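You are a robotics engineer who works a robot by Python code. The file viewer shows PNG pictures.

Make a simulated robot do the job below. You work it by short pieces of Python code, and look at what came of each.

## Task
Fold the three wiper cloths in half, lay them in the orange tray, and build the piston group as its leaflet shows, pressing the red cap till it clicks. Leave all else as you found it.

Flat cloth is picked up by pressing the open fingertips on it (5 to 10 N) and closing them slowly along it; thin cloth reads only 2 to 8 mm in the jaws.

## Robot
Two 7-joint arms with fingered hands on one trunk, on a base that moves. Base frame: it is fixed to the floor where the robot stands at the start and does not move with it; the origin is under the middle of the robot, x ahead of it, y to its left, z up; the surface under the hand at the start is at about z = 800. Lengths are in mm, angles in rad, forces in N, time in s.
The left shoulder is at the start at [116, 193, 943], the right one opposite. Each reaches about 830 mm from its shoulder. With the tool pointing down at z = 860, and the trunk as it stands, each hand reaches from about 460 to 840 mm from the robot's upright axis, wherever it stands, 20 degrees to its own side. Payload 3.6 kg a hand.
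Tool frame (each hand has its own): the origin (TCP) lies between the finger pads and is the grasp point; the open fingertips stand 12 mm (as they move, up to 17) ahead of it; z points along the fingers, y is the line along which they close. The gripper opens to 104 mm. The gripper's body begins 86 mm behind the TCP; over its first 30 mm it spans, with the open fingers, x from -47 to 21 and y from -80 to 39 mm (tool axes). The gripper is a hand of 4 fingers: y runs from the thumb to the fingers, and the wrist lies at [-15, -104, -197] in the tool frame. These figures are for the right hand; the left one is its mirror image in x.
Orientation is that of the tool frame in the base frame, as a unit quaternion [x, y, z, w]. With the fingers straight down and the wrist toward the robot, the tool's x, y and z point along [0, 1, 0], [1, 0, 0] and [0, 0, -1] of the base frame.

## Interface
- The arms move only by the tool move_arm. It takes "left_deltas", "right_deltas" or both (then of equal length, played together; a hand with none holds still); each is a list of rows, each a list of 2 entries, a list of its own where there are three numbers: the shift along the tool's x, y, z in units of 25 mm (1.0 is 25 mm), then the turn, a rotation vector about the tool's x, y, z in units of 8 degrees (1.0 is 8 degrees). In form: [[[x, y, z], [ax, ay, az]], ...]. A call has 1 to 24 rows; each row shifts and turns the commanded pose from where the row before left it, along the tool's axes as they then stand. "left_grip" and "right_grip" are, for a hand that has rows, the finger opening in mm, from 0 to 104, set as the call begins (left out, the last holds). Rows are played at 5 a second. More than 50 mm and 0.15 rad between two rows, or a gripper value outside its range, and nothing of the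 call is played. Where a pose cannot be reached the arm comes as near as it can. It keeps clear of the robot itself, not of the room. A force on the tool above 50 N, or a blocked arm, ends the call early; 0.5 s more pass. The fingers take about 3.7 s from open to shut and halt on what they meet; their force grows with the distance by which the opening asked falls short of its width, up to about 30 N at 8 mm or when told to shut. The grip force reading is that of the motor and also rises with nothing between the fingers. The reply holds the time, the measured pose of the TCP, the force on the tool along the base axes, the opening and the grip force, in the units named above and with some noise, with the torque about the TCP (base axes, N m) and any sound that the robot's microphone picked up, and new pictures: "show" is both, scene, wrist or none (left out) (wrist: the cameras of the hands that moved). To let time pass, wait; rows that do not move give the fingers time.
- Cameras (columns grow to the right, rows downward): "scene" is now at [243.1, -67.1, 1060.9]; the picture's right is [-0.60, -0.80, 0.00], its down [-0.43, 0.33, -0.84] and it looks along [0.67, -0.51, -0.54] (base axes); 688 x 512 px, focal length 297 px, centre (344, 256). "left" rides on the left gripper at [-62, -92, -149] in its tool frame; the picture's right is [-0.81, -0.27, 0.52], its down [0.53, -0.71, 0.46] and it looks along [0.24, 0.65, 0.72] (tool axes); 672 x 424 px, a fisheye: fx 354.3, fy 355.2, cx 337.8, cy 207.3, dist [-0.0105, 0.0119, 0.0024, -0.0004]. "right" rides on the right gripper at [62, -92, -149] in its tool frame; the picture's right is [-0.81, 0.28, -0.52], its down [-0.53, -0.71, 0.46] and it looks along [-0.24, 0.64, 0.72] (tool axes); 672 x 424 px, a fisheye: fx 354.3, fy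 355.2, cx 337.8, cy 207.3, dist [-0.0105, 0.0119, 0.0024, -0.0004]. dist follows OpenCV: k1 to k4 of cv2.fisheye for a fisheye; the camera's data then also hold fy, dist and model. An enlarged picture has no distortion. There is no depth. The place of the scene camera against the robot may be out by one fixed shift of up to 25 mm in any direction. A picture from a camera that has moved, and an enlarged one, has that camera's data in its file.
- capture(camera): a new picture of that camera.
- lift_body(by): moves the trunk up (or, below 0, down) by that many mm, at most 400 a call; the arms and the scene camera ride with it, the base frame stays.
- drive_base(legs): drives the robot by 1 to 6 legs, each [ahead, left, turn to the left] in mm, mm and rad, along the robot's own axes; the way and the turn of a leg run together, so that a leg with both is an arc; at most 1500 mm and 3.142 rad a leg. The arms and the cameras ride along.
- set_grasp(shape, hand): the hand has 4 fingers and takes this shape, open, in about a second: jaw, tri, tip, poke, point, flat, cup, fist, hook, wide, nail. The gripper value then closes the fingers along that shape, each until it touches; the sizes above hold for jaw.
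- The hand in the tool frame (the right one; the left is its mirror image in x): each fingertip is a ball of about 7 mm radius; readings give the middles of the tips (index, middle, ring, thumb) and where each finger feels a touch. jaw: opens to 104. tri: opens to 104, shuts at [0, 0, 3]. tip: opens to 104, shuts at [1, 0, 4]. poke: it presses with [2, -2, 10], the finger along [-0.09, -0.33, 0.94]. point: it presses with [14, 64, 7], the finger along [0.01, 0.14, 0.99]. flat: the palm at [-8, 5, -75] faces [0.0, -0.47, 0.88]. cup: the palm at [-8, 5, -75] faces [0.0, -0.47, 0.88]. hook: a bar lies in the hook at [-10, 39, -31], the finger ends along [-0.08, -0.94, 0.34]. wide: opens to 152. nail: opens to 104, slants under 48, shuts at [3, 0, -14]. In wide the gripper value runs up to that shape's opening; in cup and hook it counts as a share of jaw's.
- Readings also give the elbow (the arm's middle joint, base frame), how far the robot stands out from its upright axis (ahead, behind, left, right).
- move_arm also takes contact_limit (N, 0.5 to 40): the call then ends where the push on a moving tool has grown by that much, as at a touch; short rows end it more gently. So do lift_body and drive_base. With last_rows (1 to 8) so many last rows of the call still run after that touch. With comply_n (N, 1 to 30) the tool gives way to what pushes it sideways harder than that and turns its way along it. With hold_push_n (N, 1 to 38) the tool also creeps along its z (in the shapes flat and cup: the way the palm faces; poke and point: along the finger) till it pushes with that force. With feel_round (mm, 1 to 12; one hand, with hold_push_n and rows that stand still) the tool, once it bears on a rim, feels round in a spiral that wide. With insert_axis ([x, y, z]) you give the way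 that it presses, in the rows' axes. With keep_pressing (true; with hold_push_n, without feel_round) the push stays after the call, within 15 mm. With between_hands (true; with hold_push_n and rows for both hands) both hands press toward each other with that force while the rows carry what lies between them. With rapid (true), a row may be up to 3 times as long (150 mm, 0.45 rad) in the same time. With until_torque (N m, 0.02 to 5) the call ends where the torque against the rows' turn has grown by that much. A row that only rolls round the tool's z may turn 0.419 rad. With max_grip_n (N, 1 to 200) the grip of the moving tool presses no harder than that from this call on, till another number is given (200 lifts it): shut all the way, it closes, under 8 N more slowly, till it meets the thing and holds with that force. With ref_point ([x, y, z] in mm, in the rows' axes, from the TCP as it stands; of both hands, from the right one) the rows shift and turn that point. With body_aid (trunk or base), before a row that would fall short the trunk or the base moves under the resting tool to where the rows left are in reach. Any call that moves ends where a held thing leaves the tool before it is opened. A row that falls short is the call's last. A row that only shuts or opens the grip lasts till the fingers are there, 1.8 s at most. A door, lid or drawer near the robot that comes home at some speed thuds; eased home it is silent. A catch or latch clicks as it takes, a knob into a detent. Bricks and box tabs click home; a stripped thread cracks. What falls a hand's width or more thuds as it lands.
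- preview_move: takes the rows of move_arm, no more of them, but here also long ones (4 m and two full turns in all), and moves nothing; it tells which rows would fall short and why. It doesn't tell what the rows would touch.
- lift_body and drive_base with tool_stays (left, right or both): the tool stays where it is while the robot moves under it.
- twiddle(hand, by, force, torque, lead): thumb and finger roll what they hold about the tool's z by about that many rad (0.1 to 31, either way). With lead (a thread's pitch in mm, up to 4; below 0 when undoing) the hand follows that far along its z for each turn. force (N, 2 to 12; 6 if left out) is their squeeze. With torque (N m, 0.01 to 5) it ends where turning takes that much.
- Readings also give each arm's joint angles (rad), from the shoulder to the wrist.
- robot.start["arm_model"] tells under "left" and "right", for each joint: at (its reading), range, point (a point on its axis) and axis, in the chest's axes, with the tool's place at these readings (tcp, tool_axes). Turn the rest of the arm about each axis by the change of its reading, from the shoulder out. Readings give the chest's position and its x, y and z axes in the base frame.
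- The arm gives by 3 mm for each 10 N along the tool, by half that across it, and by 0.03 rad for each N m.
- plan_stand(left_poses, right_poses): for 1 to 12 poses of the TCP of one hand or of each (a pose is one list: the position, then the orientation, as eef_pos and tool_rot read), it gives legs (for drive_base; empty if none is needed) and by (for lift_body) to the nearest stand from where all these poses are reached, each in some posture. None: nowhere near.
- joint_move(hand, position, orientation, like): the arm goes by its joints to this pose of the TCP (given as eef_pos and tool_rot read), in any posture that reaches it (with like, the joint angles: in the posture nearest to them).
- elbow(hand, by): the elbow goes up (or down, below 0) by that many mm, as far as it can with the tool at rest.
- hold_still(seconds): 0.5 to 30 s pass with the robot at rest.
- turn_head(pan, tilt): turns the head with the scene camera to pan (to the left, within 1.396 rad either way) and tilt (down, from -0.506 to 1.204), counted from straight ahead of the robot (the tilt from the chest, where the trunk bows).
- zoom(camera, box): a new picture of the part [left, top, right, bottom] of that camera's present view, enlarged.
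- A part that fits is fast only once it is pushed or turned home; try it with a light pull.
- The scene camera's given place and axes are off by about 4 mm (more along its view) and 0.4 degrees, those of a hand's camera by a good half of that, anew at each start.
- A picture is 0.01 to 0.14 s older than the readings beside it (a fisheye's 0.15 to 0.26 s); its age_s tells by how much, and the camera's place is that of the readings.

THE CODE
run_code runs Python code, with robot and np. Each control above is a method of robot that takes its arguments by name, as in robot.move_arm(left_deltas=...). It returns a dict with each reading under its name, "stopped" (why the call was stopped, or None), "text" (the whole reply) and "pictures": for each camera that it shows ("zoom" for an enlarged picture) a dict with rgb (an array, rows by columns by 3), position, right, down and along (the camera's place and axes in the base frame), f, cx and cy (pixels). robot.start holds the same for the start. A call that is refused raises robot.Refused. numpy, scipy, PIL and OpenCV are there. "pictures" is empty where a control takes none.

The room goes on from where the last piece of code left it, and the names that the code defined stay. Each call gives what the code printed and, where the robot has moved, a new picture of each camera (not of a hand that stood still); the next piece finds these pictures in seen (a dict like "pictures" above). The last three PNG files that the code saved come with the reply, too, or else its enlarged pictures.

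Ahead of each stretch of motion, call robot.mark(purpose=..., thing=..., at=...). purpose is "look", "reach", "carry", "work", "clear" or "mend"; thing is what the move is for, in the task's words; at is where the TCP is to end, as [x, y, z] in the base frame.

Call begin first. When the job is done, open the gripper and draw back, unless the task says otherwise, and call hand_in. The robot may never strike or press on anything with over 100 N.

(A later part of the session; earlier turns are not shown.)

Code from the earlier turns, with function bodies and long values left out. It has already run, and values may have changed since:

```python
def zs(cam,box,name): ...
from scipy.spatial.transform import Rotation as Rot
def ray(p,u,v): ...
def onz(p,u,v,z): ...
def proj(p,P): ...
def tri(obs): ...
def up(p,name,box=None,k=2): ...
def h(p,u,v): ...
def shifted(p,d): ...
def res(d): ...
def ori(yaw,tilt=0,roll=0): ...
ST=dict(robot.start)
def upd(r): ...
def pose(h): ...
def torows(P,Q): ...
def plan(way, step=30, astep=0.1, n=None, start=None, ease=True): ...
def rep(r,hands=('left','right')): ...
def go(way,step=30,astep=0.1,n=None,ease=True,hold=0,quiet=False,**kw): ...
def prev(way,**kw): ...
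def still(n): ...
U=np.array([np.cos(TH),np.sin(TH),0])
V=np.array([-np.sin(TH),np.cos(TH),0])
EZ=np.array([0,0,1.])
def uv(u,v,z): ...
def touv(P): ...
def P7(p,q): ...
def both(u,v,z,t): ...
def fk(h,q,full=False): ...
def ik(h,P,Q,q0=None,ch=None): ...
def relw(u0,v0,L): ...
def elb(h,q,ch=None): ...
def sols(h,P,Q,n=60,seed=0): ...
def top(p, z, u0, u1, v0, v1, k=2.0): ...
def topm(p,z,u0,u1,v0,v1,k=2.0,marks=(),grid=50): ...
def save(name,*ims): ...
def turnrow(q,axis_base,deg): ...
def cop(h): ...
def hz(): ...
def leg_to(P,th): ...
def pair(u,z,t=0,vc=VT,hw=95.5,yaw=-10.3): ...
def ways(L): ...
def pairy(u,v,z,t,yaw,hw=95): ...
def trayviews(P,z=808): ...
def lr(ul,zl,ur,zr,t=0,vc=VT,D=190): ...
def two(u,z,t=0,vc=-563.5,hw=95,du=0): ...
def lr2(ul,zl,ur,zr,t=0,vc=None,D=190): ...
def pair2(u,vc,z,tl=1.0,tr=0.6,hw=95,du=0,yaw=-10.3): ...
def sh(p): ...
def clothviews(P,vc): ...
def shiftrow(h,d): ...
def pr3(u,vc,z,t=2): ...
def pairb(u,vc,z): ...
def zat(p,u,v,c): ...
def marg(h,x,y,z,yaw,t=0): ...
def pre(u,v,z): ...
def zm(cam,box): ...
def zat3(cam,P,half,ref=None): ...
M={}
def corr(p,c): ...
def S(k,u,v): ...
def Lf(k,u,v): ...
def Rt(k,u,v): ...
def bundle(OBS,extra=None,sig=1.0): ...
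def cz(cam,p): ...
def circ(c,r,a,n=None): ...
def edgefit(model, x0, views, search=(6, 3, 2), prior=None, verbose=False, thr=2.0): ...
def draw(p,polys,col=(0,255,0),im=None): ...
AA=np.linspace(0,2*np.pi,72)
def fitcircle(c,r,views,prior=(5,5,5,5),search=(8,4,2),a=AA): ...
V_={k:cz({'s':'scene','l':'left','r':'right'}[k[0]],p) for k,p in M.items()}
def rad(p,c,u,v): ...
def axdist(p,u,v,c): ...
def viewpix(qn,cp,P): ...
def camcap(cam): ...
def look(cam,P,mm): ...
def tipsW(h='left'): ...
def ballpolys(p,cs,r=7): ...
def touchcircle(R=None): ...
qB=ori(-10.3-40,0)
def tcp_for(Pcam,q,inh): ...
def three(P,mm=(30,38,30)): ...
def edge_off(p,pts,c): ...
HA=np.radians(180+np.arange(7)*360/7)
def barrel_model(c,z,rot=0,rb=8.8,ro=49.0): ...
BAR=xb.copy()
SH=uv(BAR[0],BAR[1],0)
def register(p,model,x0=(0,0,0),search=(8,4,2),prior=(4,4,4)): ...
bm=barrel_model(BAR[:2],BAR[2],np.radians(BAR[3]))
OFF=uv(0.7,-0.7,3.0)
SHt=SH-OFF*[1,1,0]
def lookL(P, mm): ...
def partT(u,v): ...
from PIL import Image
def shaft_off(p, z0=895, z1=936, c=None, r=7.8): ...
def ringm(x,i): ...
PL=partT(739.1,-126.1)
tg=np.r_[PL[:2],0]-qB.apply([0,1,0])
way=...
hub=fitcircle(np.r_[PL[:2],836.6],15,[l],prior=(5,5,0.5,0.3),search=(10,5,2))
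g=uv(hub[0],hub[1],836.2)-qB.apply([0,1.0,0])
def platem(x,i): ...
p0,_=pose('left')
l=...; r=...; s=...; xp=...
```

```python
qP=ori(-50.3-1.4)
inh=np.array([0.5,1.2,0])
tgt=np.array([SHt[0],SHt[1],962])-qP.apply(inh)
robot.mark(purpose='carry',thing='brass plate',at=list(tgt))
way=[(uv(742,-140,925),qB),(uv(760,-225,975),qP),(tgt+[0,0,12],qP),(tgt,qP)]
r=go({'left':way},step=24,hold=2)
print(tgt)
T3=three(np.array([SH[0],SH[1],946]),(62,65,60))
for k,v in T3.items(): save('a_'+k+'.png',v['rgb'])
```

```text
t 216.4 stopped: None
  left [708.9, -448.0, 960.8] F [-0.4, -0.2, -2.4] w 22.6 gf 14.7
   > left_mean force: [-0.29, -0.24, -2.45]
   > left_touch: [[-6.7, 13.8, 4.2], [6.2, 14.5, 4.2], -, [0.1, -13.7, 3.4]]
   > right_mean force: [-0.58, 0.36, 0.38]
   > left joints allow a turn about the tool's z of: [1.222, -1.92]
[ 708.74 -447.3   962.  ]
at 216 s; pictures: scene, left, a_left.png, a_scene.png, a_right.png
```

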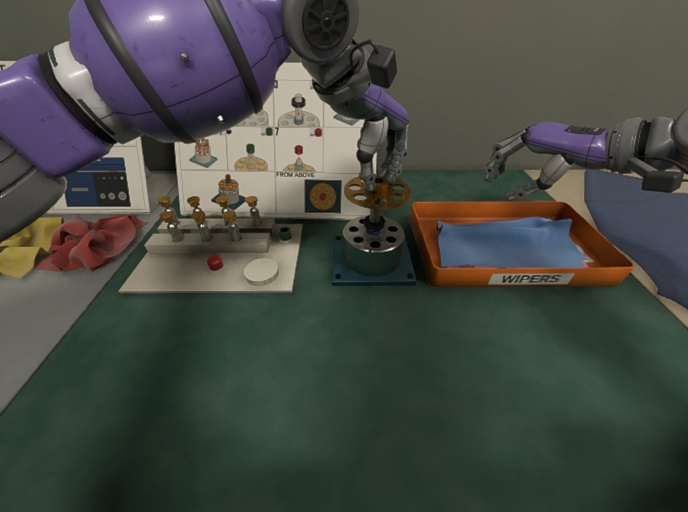

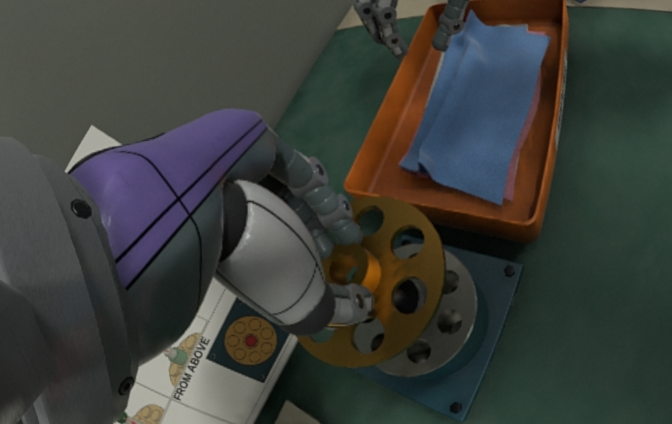

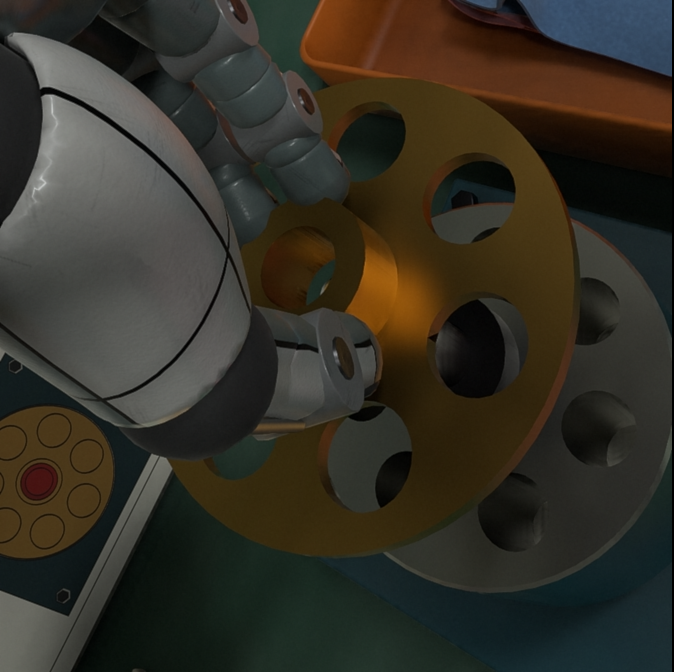

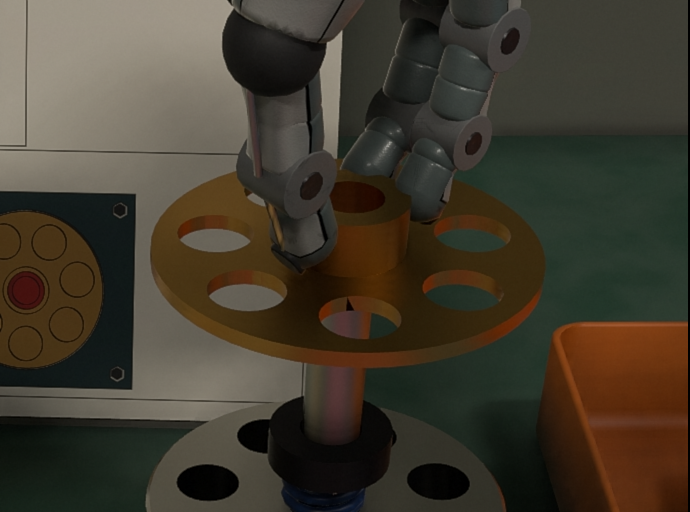

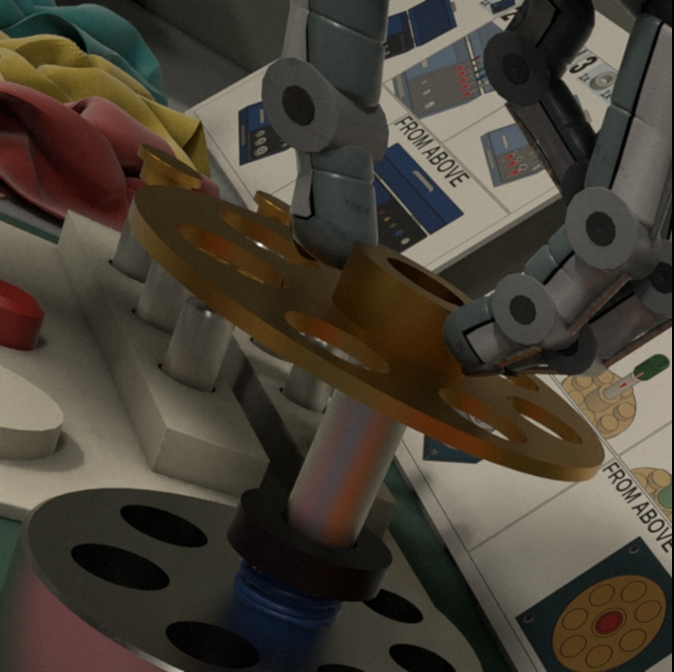

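```python
R3={}
for k,zr in (('scene',(899,914)),('right',(899,925))):
    p=T3[k]
    x,n=shaft_off(p,*zr); print(k,x,n)
    R3[k]=shifted(p,-n*x[0])
x0=[*touv(SH)[:2],950,0.7,0,0]
xp=edgefit(platem,x0,[R3['scene'],R3['right']],(10,6,3,2),(3,3,3,3,.05,.05),True); print(xp,touv(SH))
xl=edgefit(platem,x0,[T3['left']],(14,8,4,2),(4,4,3,3,.05,.05),True); print(xl)
for k in R3: save('a_'+k+'.png',draw(R3[k],platem(xp,0)))
print(touv(pose('left')[0]))
```

```text
scene [0.1  7.99] [-0.3  -0.95  0.  ]
right [-0.06  8.07] [ 0.85 -0.53  0.  ]
  rms 0.5 n 754
[ 779.46 -314.75  948.28    0.76   -0.     -0.01] [ 779.23 -314.48    0.  ]
  rms 0.61 n 164
[ 772.8  -313.58  959.01   -1.05    0.05   -0.05]
[ 777.58 -314.03  960.8 ]
at 216 s; pictures: a_scene.png, a_right.png
```

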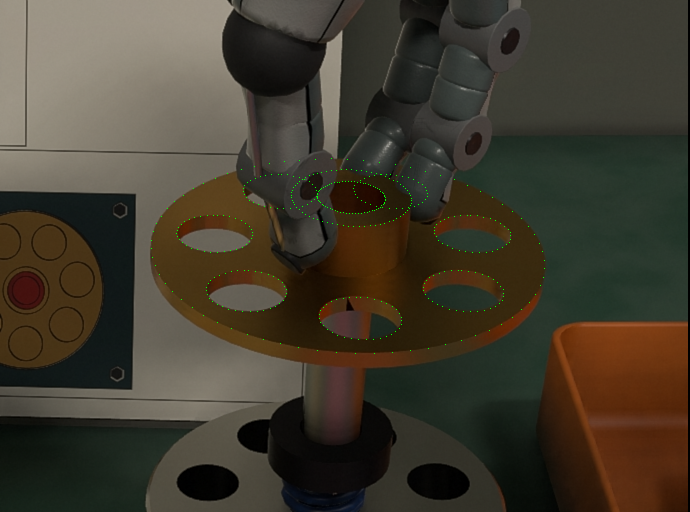

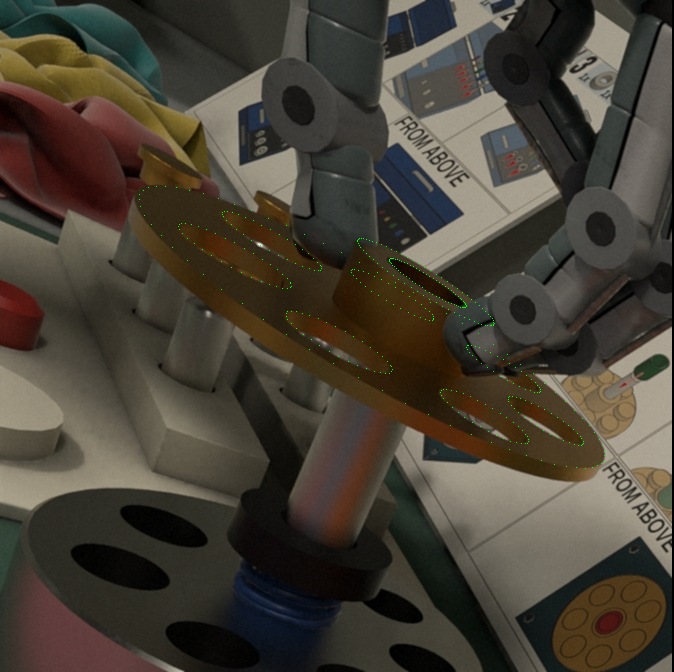

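```python
p0,_=pose('left')
pc=p0-U*0.4+V*0.0
robot.mark(purpose='carry',thing='brass plate',at=[pc[0],pc[1],909])
r=go({'left':[(np.r_[pc[:2],950],qP),(np.r_[pc[:2],907],qP)]},step=4,contact_limit=3)
print(touv(pose('left')[0]),r.get('left_touch'))
T3=three(np.array([SH[0],SH[1],895]),(60,65,60))
save('a_scene.png',T3['scene']['rgb']); save('a_right.png',T3['right']['rgb'])
```

```text
t 220.3 stopped: stopped in row 16 (left hand): the force on the tool changed by as much as was asked; the commanded pose now lies on the row's line, as far along as the tool got
  left [708.8, -447.3, 909.9] F [-0.9, 0.0, -1.5] w 22.0 gf 15.0
   > left_touch: [[-5.9, 13.7, 3.9], [7.3, 14.2, 3.4], -, [0.4, -14.2, 3.3]]
   > left joints allow a turn about the tool's z of: [1.222, -1.92]
   > stopped in row 16 (left hand): the force on the tool changed by as much as was asked; the commanded pose now lies on the row's line, as far along as the tool got
[ 777.36 -313.36  909.9 ] [[-5.9, 13.7, 3.9], [7.3, 14.2, 3.4], None, [0.4, -14.2, 3.3]]
at 220 s; pictures: scene, left, a_scene.png, a_right.png
```

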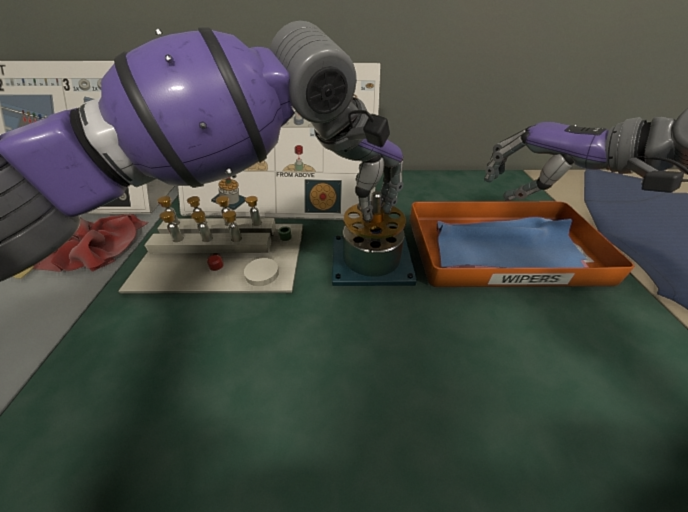

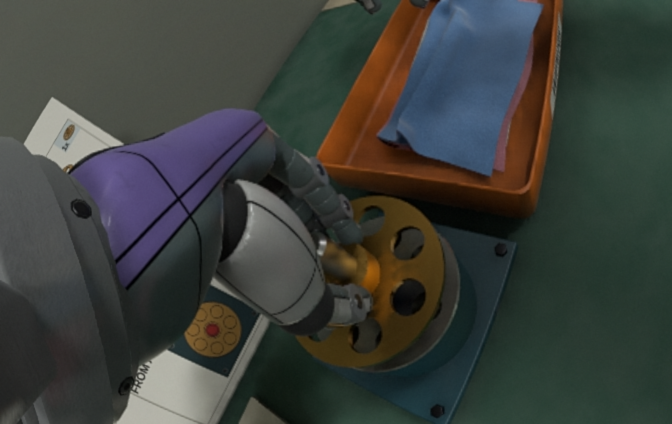

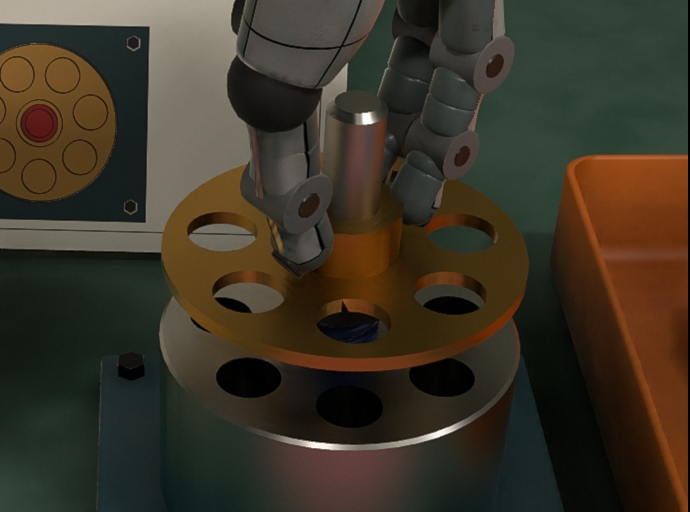

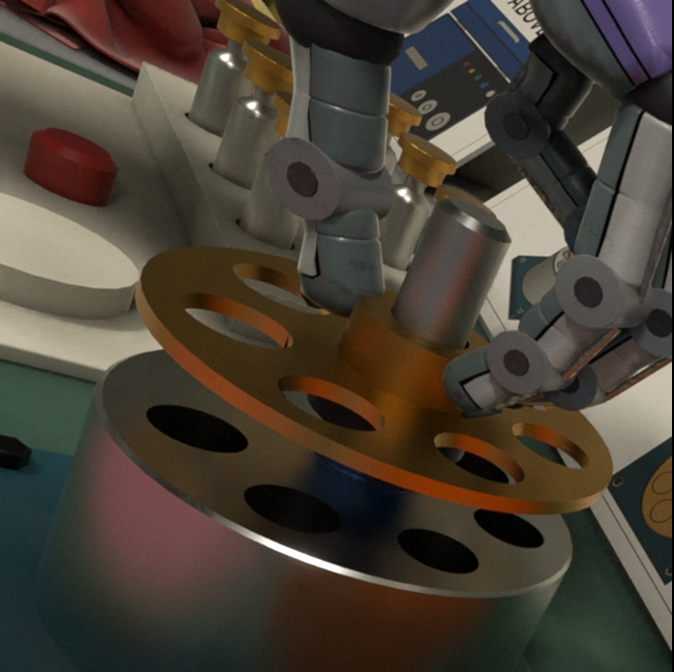

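```python
ps,xs=register(T3['scene'],[m for m in bm] if isinstance(bm,list) else bm) if False else (T3['scene'],0)
xp=edgefit(platem,[*touv(SH)[:2],897.4,0.7,0,0],[T3['scene'],T3['right']],(8,5,3,2),(3,3,3,3,.05,.05),True); print(xp)
S1=look('scene',uv(845,-10,860),125)
S2=look('scene',uv(930,-130,950),190)
Image.fromarray(S1['rgb']).resize((1376,1024),Image.LANCZOS).save('a1.png')
Image.fromarray(S2['rgb']).resize((1376,1024),Image.LANCZOS).save('a2.png')
print(list(M.keys()), list(V_.keys()))
```

```text
rms 0.5 n 688
[ 779.41 -314.22  897.76   -0.57    0.     -0.  ]
['s_bar', 's_pl', 's_sp', 's_pi', 'r_bar', 'r_pl', 'l_pl', 'l_sp', 'l_pi'] ['s_bar', 's_pl', 's_sp', 's_pi', 'r_bar', 'r_pl', 'l_pl', 'l_sp', 'l_pi']
at 220 s; pictures: a1.png, a2.png
```

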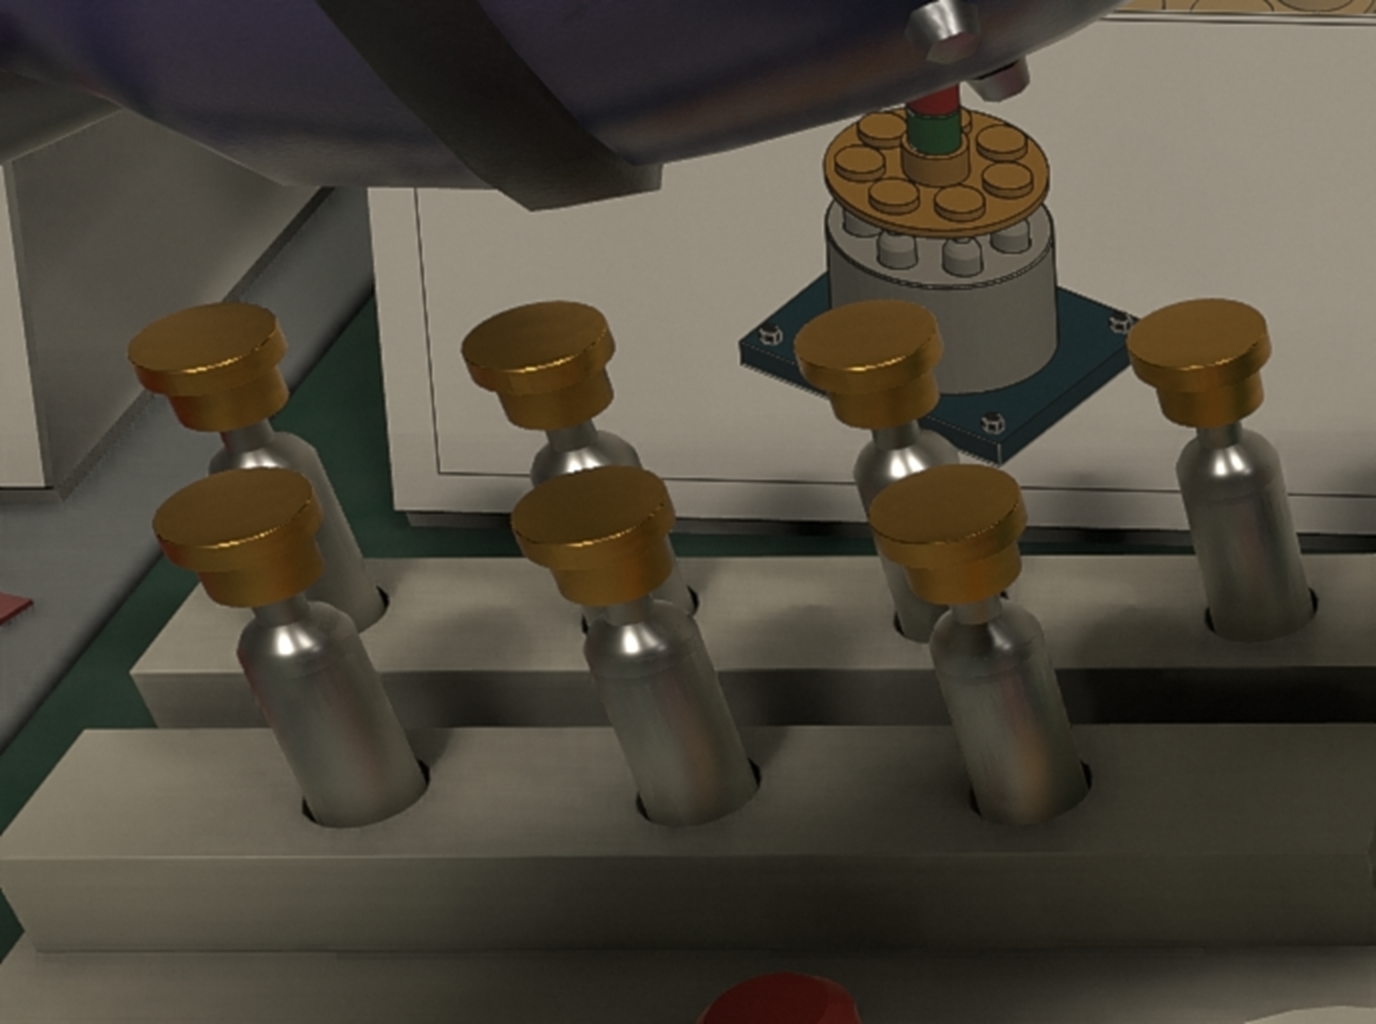

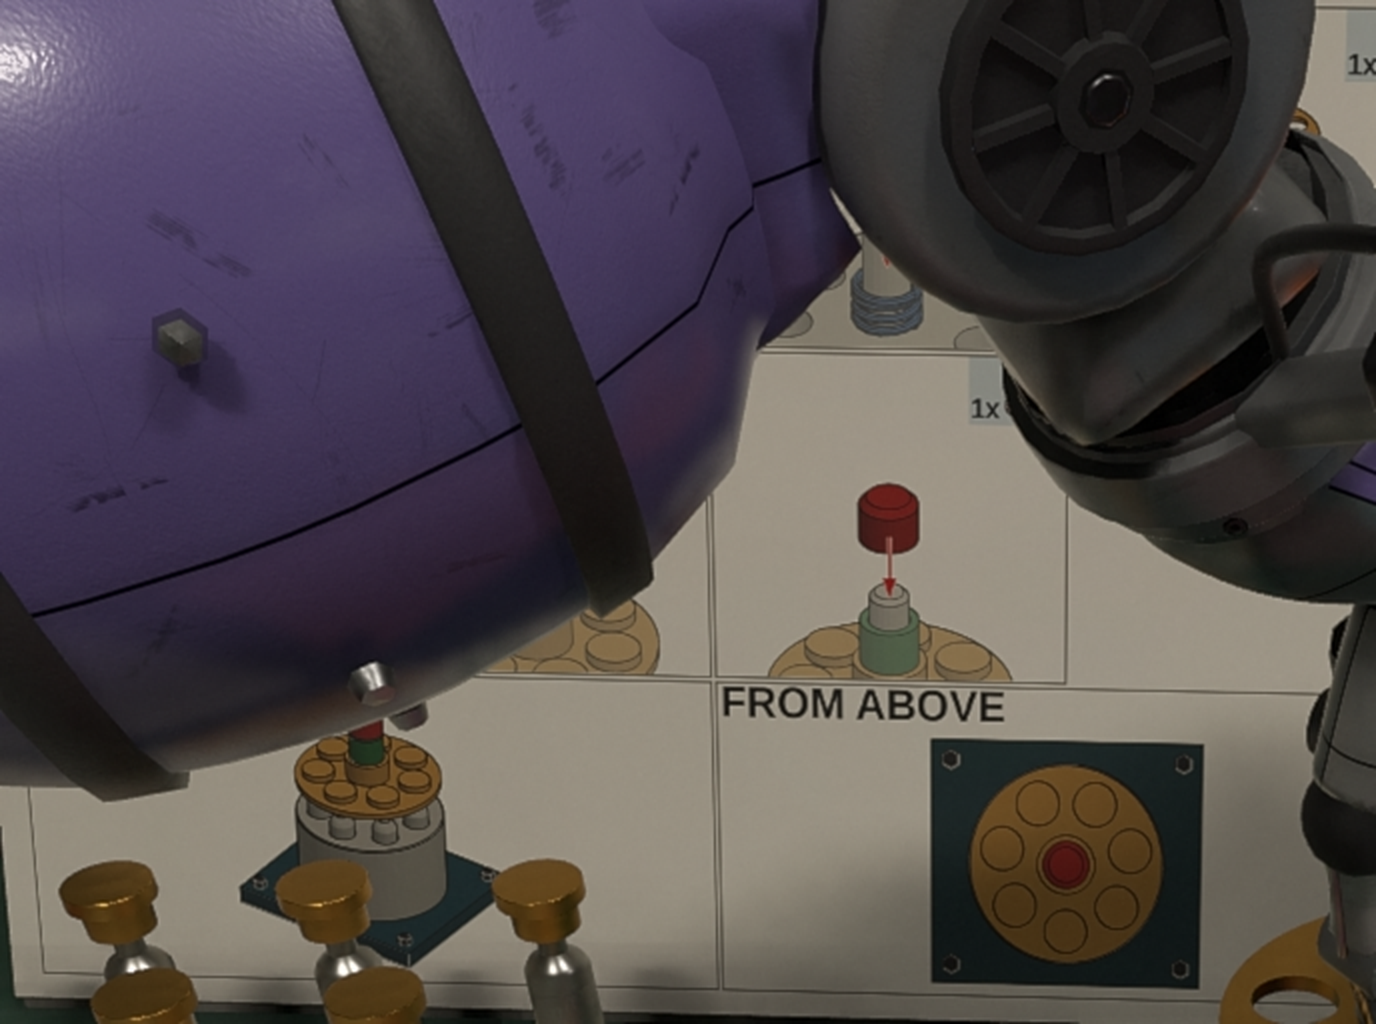

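```python
px=np.array([[235,505],[592,505],[947,503],[206,338],[537,337],[868,335],[1198,333]])/2
for z in (874,878,882): print(z,[np.round(touv(onz(S1,*p,z))[:2],1) for p in px])
save('a1.png',V_['l_pi']['rgb']); save('a2.png',V_['s_pi']['rgb'])
Rr=look('right',uv(845,-10,860),90); save('a3.png',Rr['rgb'])
print(touv(V_['l_pi']['position']),touv(V_['s_pi']['position']),touv(S1['position']))
```

```text
874 [array([825.8,  49.8]), array([825.8,  -6. ]), array([826.4, -61.4]), array([876.2,  77.3]), array([876.6,  21.9]), array([877.3, -33.4]), array([878. , -88.7])]
878 [array([819.7,  45.5]), array([819.7,  -9.6]), array([820.3, -64.2]), array([869.5,  72.6]), array([869.8,  18. ]), array([870.5, -36.6]), array([871.2, -91.1])]
882 [array([813.6,  41.2]), array([813.6, -13.1]), array([814.2, -67. ]), array([862.7,  67.9]), array([863.1,  14.1]), array([863.7, -39.7]), array([864.4, -93.5])]
[ 634.51   -8.02 1083.72] [ 380.99 -264.86 1166.25] [ 380.99 -264.86 1166.55]
at 220 s; pictures: a1.png, a2.png, a3.png
```

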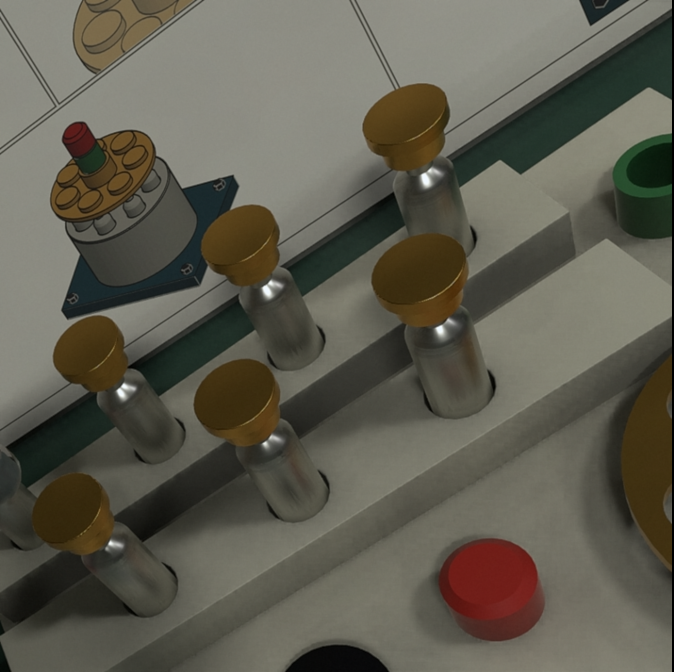

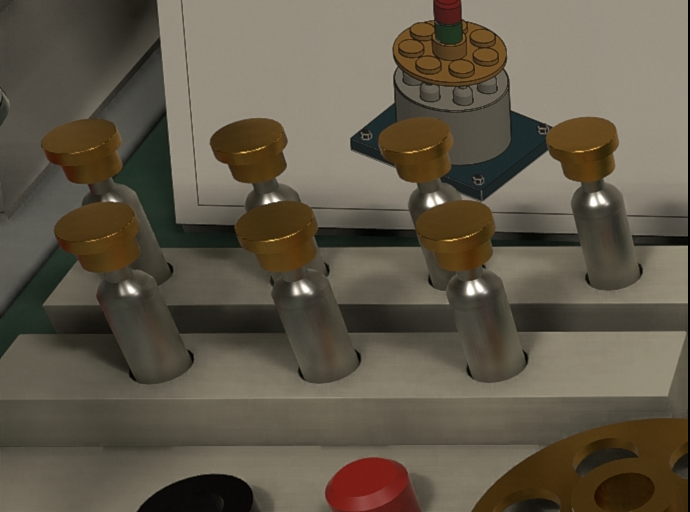

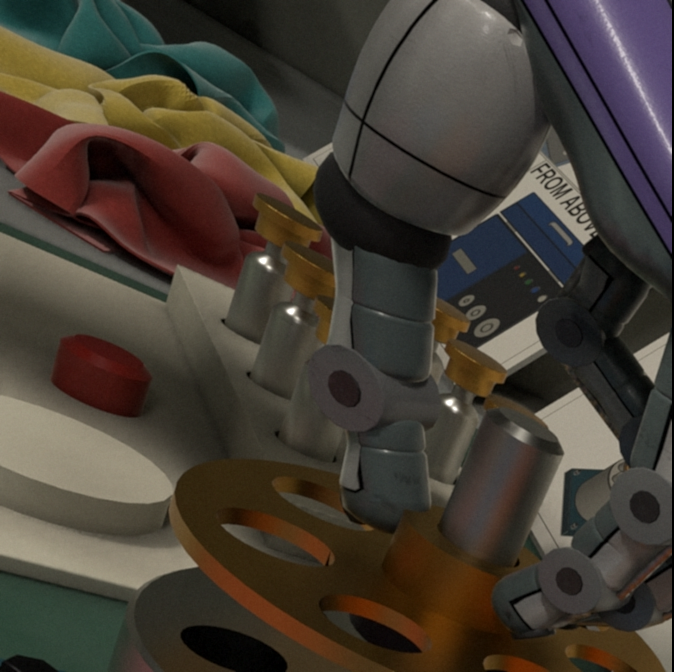

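```python
L=V_['l_pi']; Sp=V_['s_pi']
pl_=np.array([[71,508],[236,396],[419,267],[np.nan,np.nan],[88,345],[240,237],[406,114]])
ps_=np.array([[96,222],[276,221],[456,220],[81,136],[248,135],[415,135],[583,134]])
H=[]
for a,b in zip(pl_,ps_):
    if np.isnan(a[0]): H.append(None); continue
    o1,d1=ray(L,*a); o2,d2=ray(Sp,*b)
    A=np.zeros((3,3)); B=np.zeros(3)
    for o,d in((o1,d1),(o2,d2)):
        d=d/np.linalg.norm(d); Pm=np.eye(3)-np.outer(d,d); A+=Pm; B+=Pm@o
    H.append(np.linalg.solve(A,B))
H[3]=onz(Sp,*ps_[3],np.mean([h[2] for h in H if h is not None]))
HF=[]
for i,h in enumerate(H):
    x=fitcircle(h,11.3,[L,Sp] if i!=3 else [Sp],prior=(2,2,1 if i!=3 else .1,1),search=(4,3,2)); HF.append(x); print(np.round(touv(h),1),x)
HF=np.array(HF)
def pism(c,n=EZ,a=AA):
    return [circ(c,11.5,a,n),circ(c-n*4,11.5,a,n),circ(c-n*13,8.6,a,n),circ(c-n*26,8,a,n),circ(c-n*50,8,a,n)]
ps=sum([pism(uv(*x[:3])) for x in HF],[])
Image.fromarray(draw(L,ps)).resize((1344,1344),Image.LANCZOS).save('a1.png'); Image.fromarray(draw(Sp,ps)).resize((1376,1024),Image.LANCZOS).save('a2.png')
```

```text
[808.3  37.9 884.6] [809.64  39.19 884.48  10.72]
[810.  -14.7 883.6] [810.59 -14.13 884.07  10.85]
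[811.3 -68.5 883.7] [810.91 -67.67 884.02  11.03]
[859.7  65.7 883.9] [859.85  66.65 883.9   11.01]
[859.   11.9 884.3] [860.2   13.05 883.9   10.9 ]
[859.9 -41.1 883.6] [860.79 -40.48 883.9   10.94]
[861.  -94.9 883.6] [861.2  -94.24 883.81  11.04]
at 220 s; pictures: a1.png, a2.png
```

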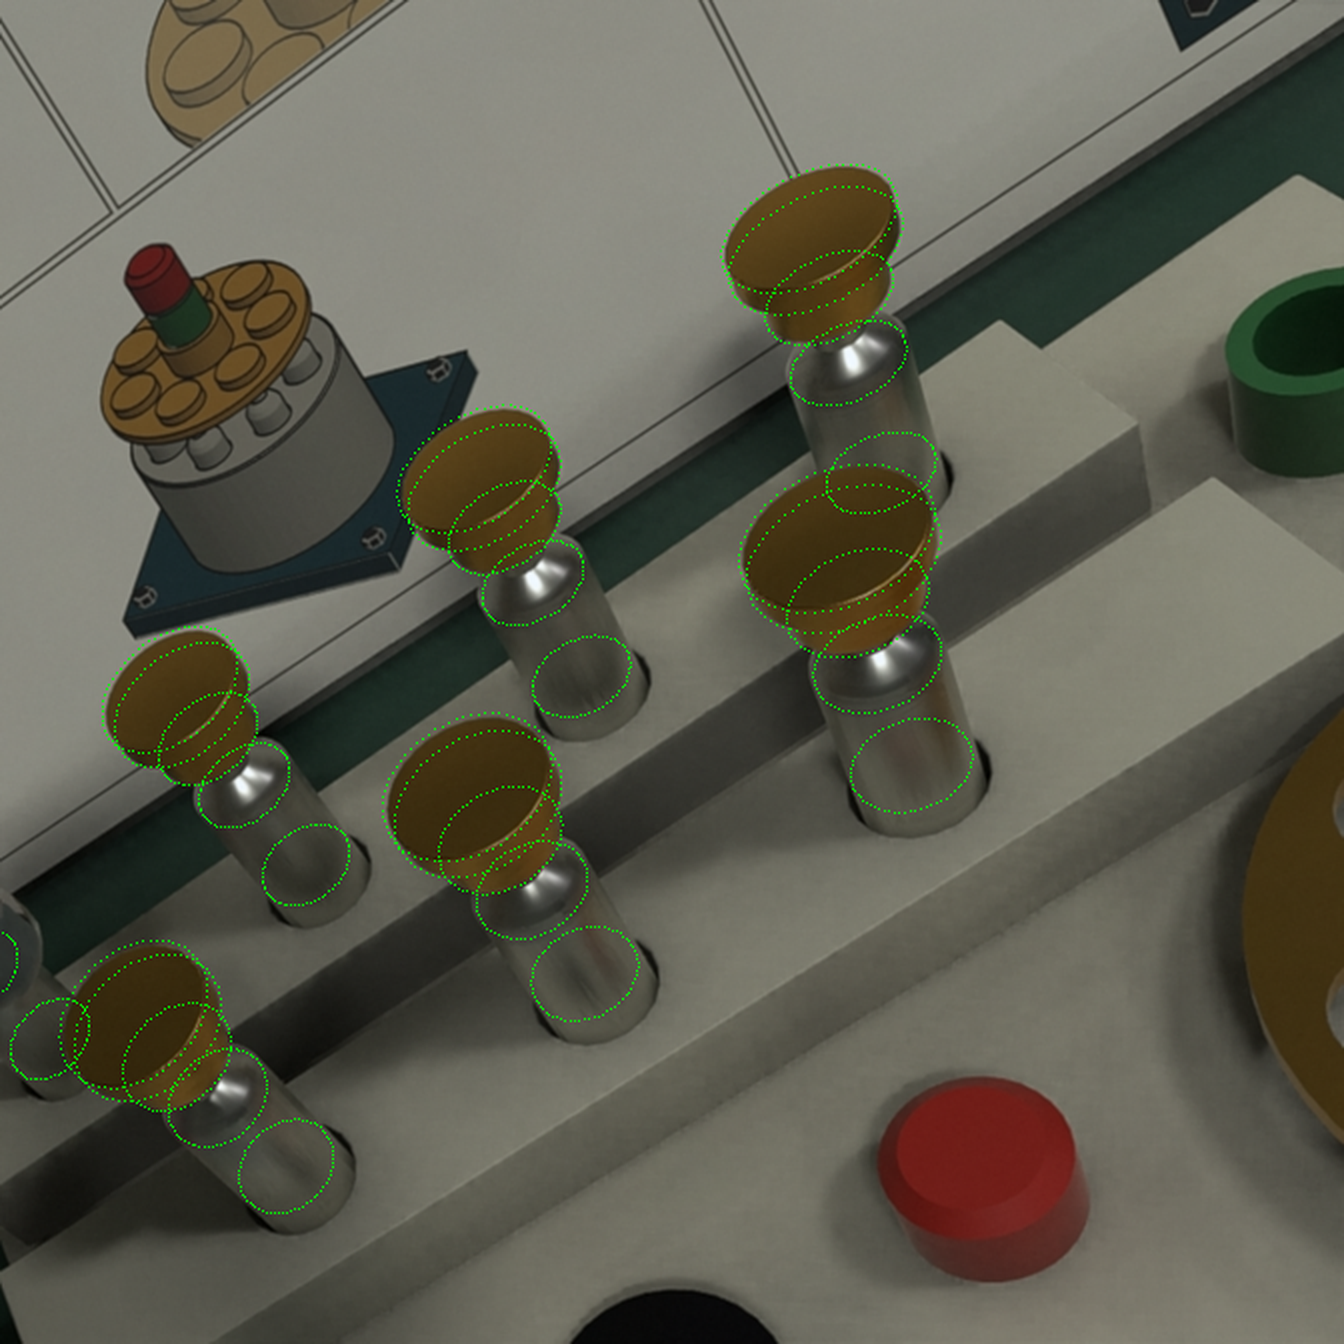

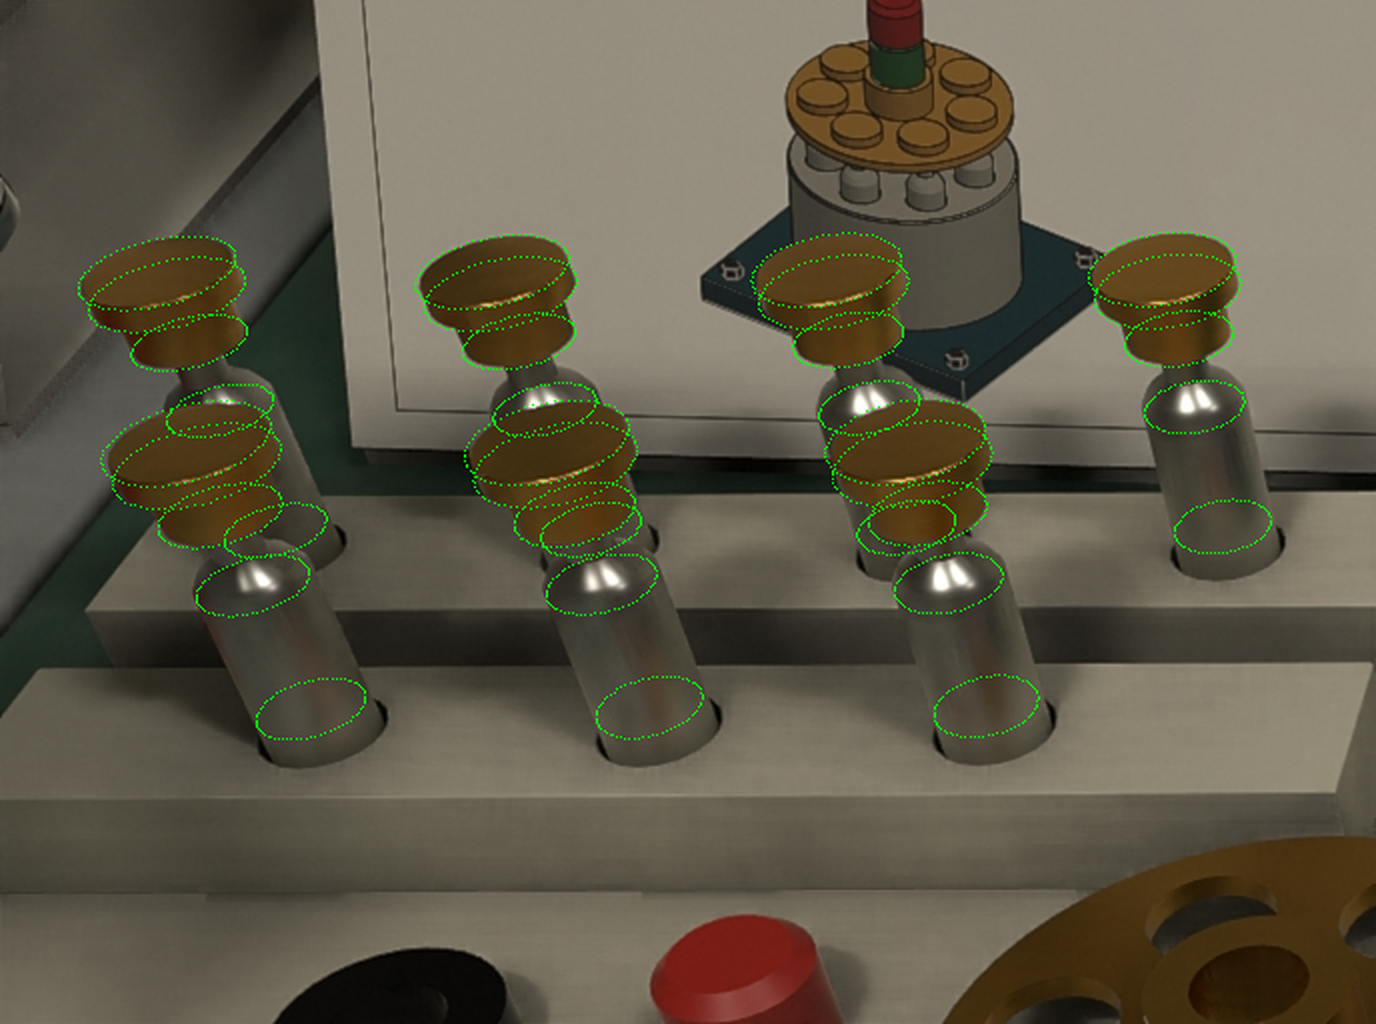

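```python
for a,b in [((146,597),(731,270)),((439,369),(1085,259)),((373,538),(955,359)),((135,396),(822,97)),((182,402),(856,129)),((178,318),(897,55))]:
    X,e=tri([(L,a[0]/2,a[1]/2),(Sp,b[0]/2,b[1]/2)]); print(np.round(touv(X),1),e)
PIS=[(810.9,-67.7),(810.5,-14.2),(809.8,39.3),(861.2,-94.2),(860.8,-40.5),(860.2,13.05),(859.85,66.6)]
print(np.degrees(HA))
```

```text
[936.1  12.7 839.1] [0.2, 0.2]
[935.5 -54.  842. ] [0.0, 0.0]
[927.  -28.3 825.7] [0.1, 0.1]
[952.2  -6.6 865.9] [0.3, 0.3]
[947.9 -13.  861.6] [0.3, 0.3]
[955.8 -20.8 871.9] [0.8, 0.8]
[180.   231.43 282.86 334.29 385.71 437.14 488.57]
at 220 s; pictures: none, as the robot has not moved
```

```python
ALP=np.radians(180+BAR[3]+np.arange(7)*360/7); print(BAR)
BORE=[uv(BAR[0]+34*np.cos(a),BAR[1]+34*np.sin(a),0) for a in ALP]
PSI={0:-80,1:-40,2:-15,3:25,4:-35,5:-15,6:30}
def oq(psi): return ori(psi-10.3)
def rows_for(way):
    P=[pose('left')[0]]+[np.array(p) for p,q in way]; Q=Rot.concatenate([pose('left')[1]]+[q for p,q in way])
    return torows(np.array(P),Q)
order=[2,5,1,4,0,3,6]; pk=[0,1,2,3,4,5,6]
for k,j in zip(order,pk):
    pp=partT(*PIS[j]); b=BORE[k]-OFF*[1,1,0]
    qp=oq(np.clip(PSI[k],-25,10)); qk=oq(PSI[k])
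    way=[(pose('left')[0]+[0,0,60],qP),(pp+[0,0,930],qp),(pp+[0,0,875],qp),(pp+[0,0,965],qp),(b+[0,0,1020],qk),(b+[0,0,970],qk),(b+[0,0,915],qk)]
    print(k,j,robot.preview_move(left_deltas=rows_for(way))['text'].split('\n')[:-1])
```

```text
[ 779.23 -314.48  869.8     0.68]
2 0 ['every row is in reach']
5 1 ['every row is in reach']
1 2 ['every row is in reach']
4 3 ['every row is in reach']
0 4 ['every row is in reach']
3 5 ['every row is in reach']
6 6 ['every row is in reach']
at 220 s; pictures: scene
```

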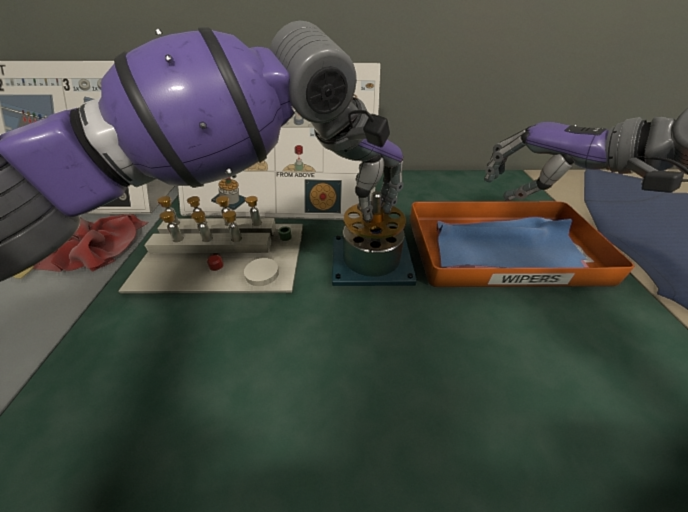

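```python
p0,q_=pose('left')
robot.mark(purpose='carry',thing='brass plate',at=list(p0))
r=upd(robot.move_arm(left_deltas=[[[0,0,0.4/25],[0,0,-1.2/8]]]))
robot.mark(purpose='clear',thing='brass plate',at=[p0[0],p0[1],955])
r=upd(robot.move_arm(left_deltas=still(2),left_grip=33)); rep(r,['left'])
p0,q_=pose('left')
qk=oq(-15)
pp=partT(*PIS[3])-qk.apply([0,0.7,0])
robot.mark(purpose='reach',thing='piston',at=list(pp+[0,0,900]))
way=[(np.r_[p0[:2],935],q_),(np.r_[p0[:2],957]+V*3,q_),(uv(795,-250,965),oq(-32)),(uv(850,-125,935),oq(-18)),(pp+[0,0,910],qk),(pp+[0,0,899],qk)]
r=go({'left':way},step=30,hold=1)
l=lookL(pp+[0,0,870],45)
def pism(c,n=EZ,a=AA):
    return [circ(c,11.1,a,n),circ(c-n*4,11.1,a,n),circ(c-n*13,8.6,a,n)]
x=fitcircle(pp+[0,0,881],11.1,[l],prior=(4,4,0.3,0.3),search=(14,6,3)); print(x,touv(partT(*PIS[3])))
save('a1.png',draw(l,pism(uv(*x[:3]))+[circ(uv(x[0],x[1],825.5),9,AA)]))
Sb=look('scene',np.array([SH[0],SH[1],895]),65); Rb=look('right',np.array([SH[0],SH[1],895]),60)
xp=edgefit(platem,[*touv(SH)[:2],897.4,0.7,0,0],[Sb,Rb],(8,5,3,2),(3,3,3,3,.05,.05),True); print(xp)
save('a2.png',draw(Sb,platem(xp,0)),Rb['rgb'])
```

```text
t 222.2 stopped: None
  left [708.7, -447.4, 908.7] F [-0.3, -0.1, 0.1] w 33.3 gf 0.2
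   > left_mean force: [-0.44, -0.09, 0.26]
   > right_mean force: [-0.66, 0.39, 0.41]
   > left joints allow a turn about the tool's z of: [1.222, -1.92]
t 225.2 stopped: None
  left [827.8, -242.2, 899.2] F [-0.5, -0.3, 0.2] w 33.3 gf 0.0
   > left joints allow a turn about the tool's z of: [1.047, -1.745]
[860.35 -91.74 881.    10.78] [859.8 -91.4   0. ]
  rms 0.47 n 777
[ 779.56 -314.29  897.53    1.58   -0.     -0.  ]
at 225 s; pictures: scene, left, a1.png, a2.png
```

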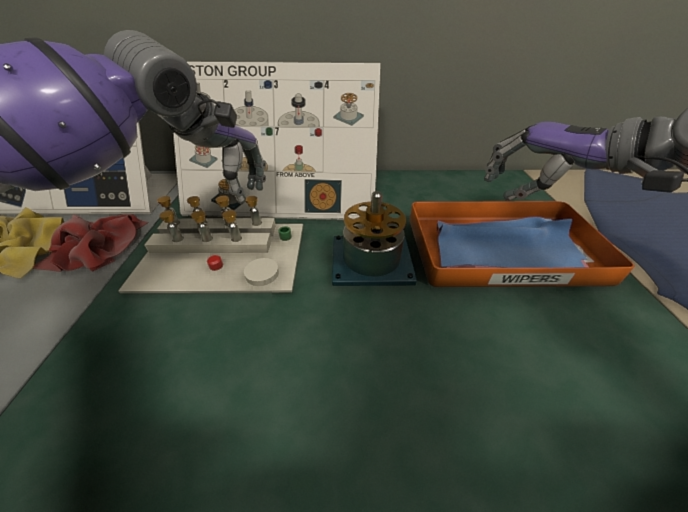

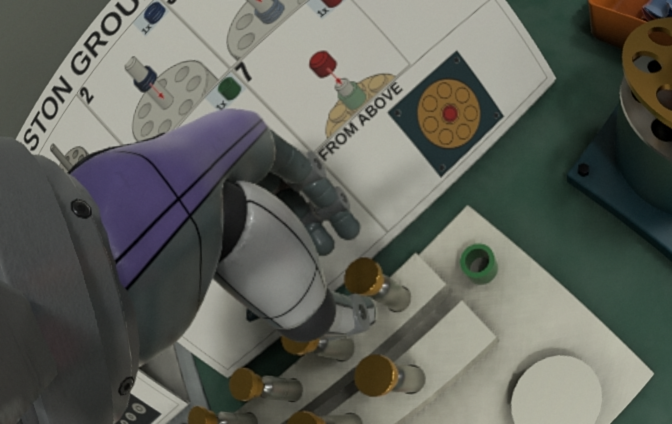

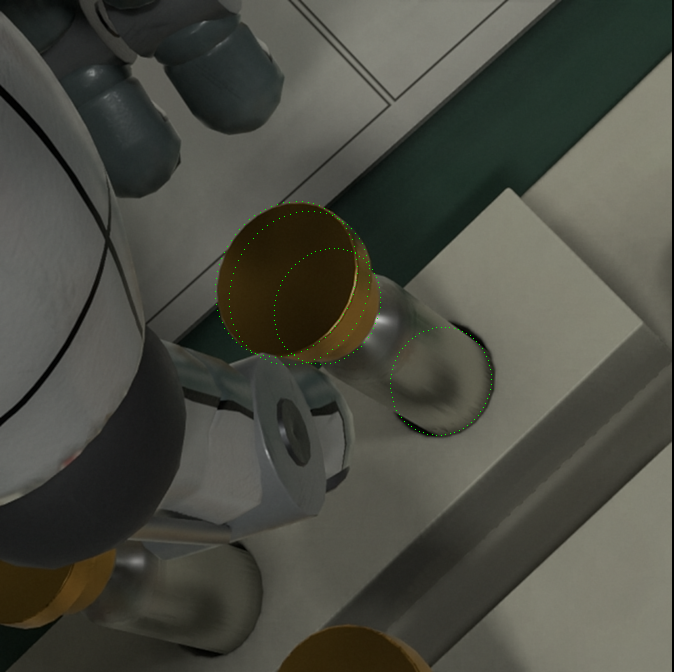

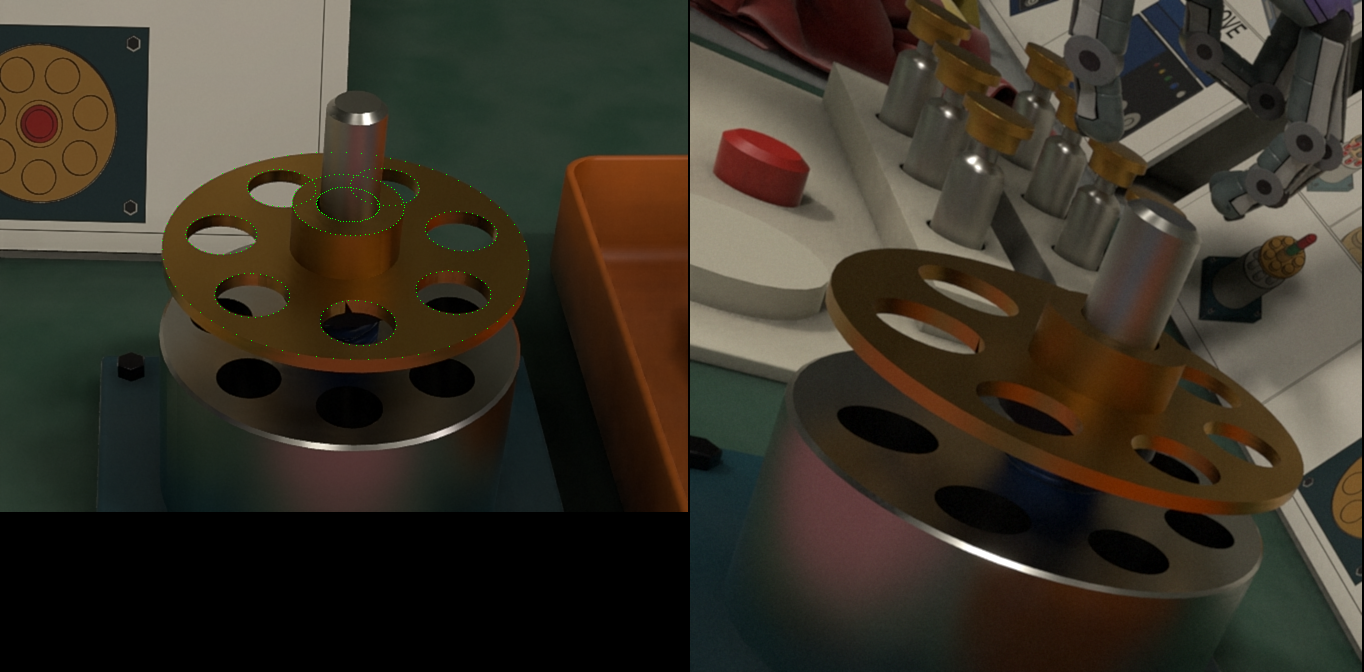

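```python
INH=np.array([0.3,1.1,0])
g=uv(x[0],x[1],875)-qk.apply(INH)
robot.mark(purpose='reach',thing='piston',at=list(g))
r=go({'left':[(g+[0,0,14],qk),(g,qk)]},step=5,contact_limit=3)
print(touv(pose('left')[0]),touv(g), r.get('left_touch'))
if not r['stopped']:
    r=upd(robot.move_arm(left_deltas=still(6),left_grip=7.5,max_grip_n=9)); rep(r,['left'])
    print(ST['left_fingertips'], r.get('left_touch'))
l=lookL(g+[0,0,-10],45); s=look('scene',g+[0,0,-15],50); rr=look('right',g+[0,0,-15],50)
save('a1.png',l['rgb']); save('a2.png',s['rgb']); save('a3.png',rr['rgb'])
```

```text
t 226.9 stopped: None
  left [828.7, -244.3, 875.7] F [-0.3, -0.1, -0.1] w 33.3 gf 0.1
   > left joints allow a turn about the tool's z of: [1.047, -1.745]
[859.03 -92.19 875.7 ] [859.21 -91.75 875.  ] None
t 228.8 stopped: None
  left [828.8, -244.3, 875.4] F [-0.2, 0.0, -0.4] w 16.2 gf 6.1
   > left_mean force: [-0.18, -0.04, -0.29]
   > left_touch: [[-5.9, 11.0, -0.9], [7.1, 9.0, 2.4], -, [0.1, -8.9, -1.9]]
   > right_mean force: [-0.74, 0.55, 0.28]
   > left joints allow a turn about the tool's z of: [1.047, -1.745]
[[-7.7, 13.9, 3.4], [9.2, 13.1, 3.7], [25.5, -4.8, -64.6], [-0.9, -13.1, 2.4]] [[-5.9, 11.0, -0.9], [7.1, 9.0, 2.4], None, [0.1, -8.9, -1.9]]
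at 229 s; pictures: scene, left, a1.png, a2.png, a3.png
```

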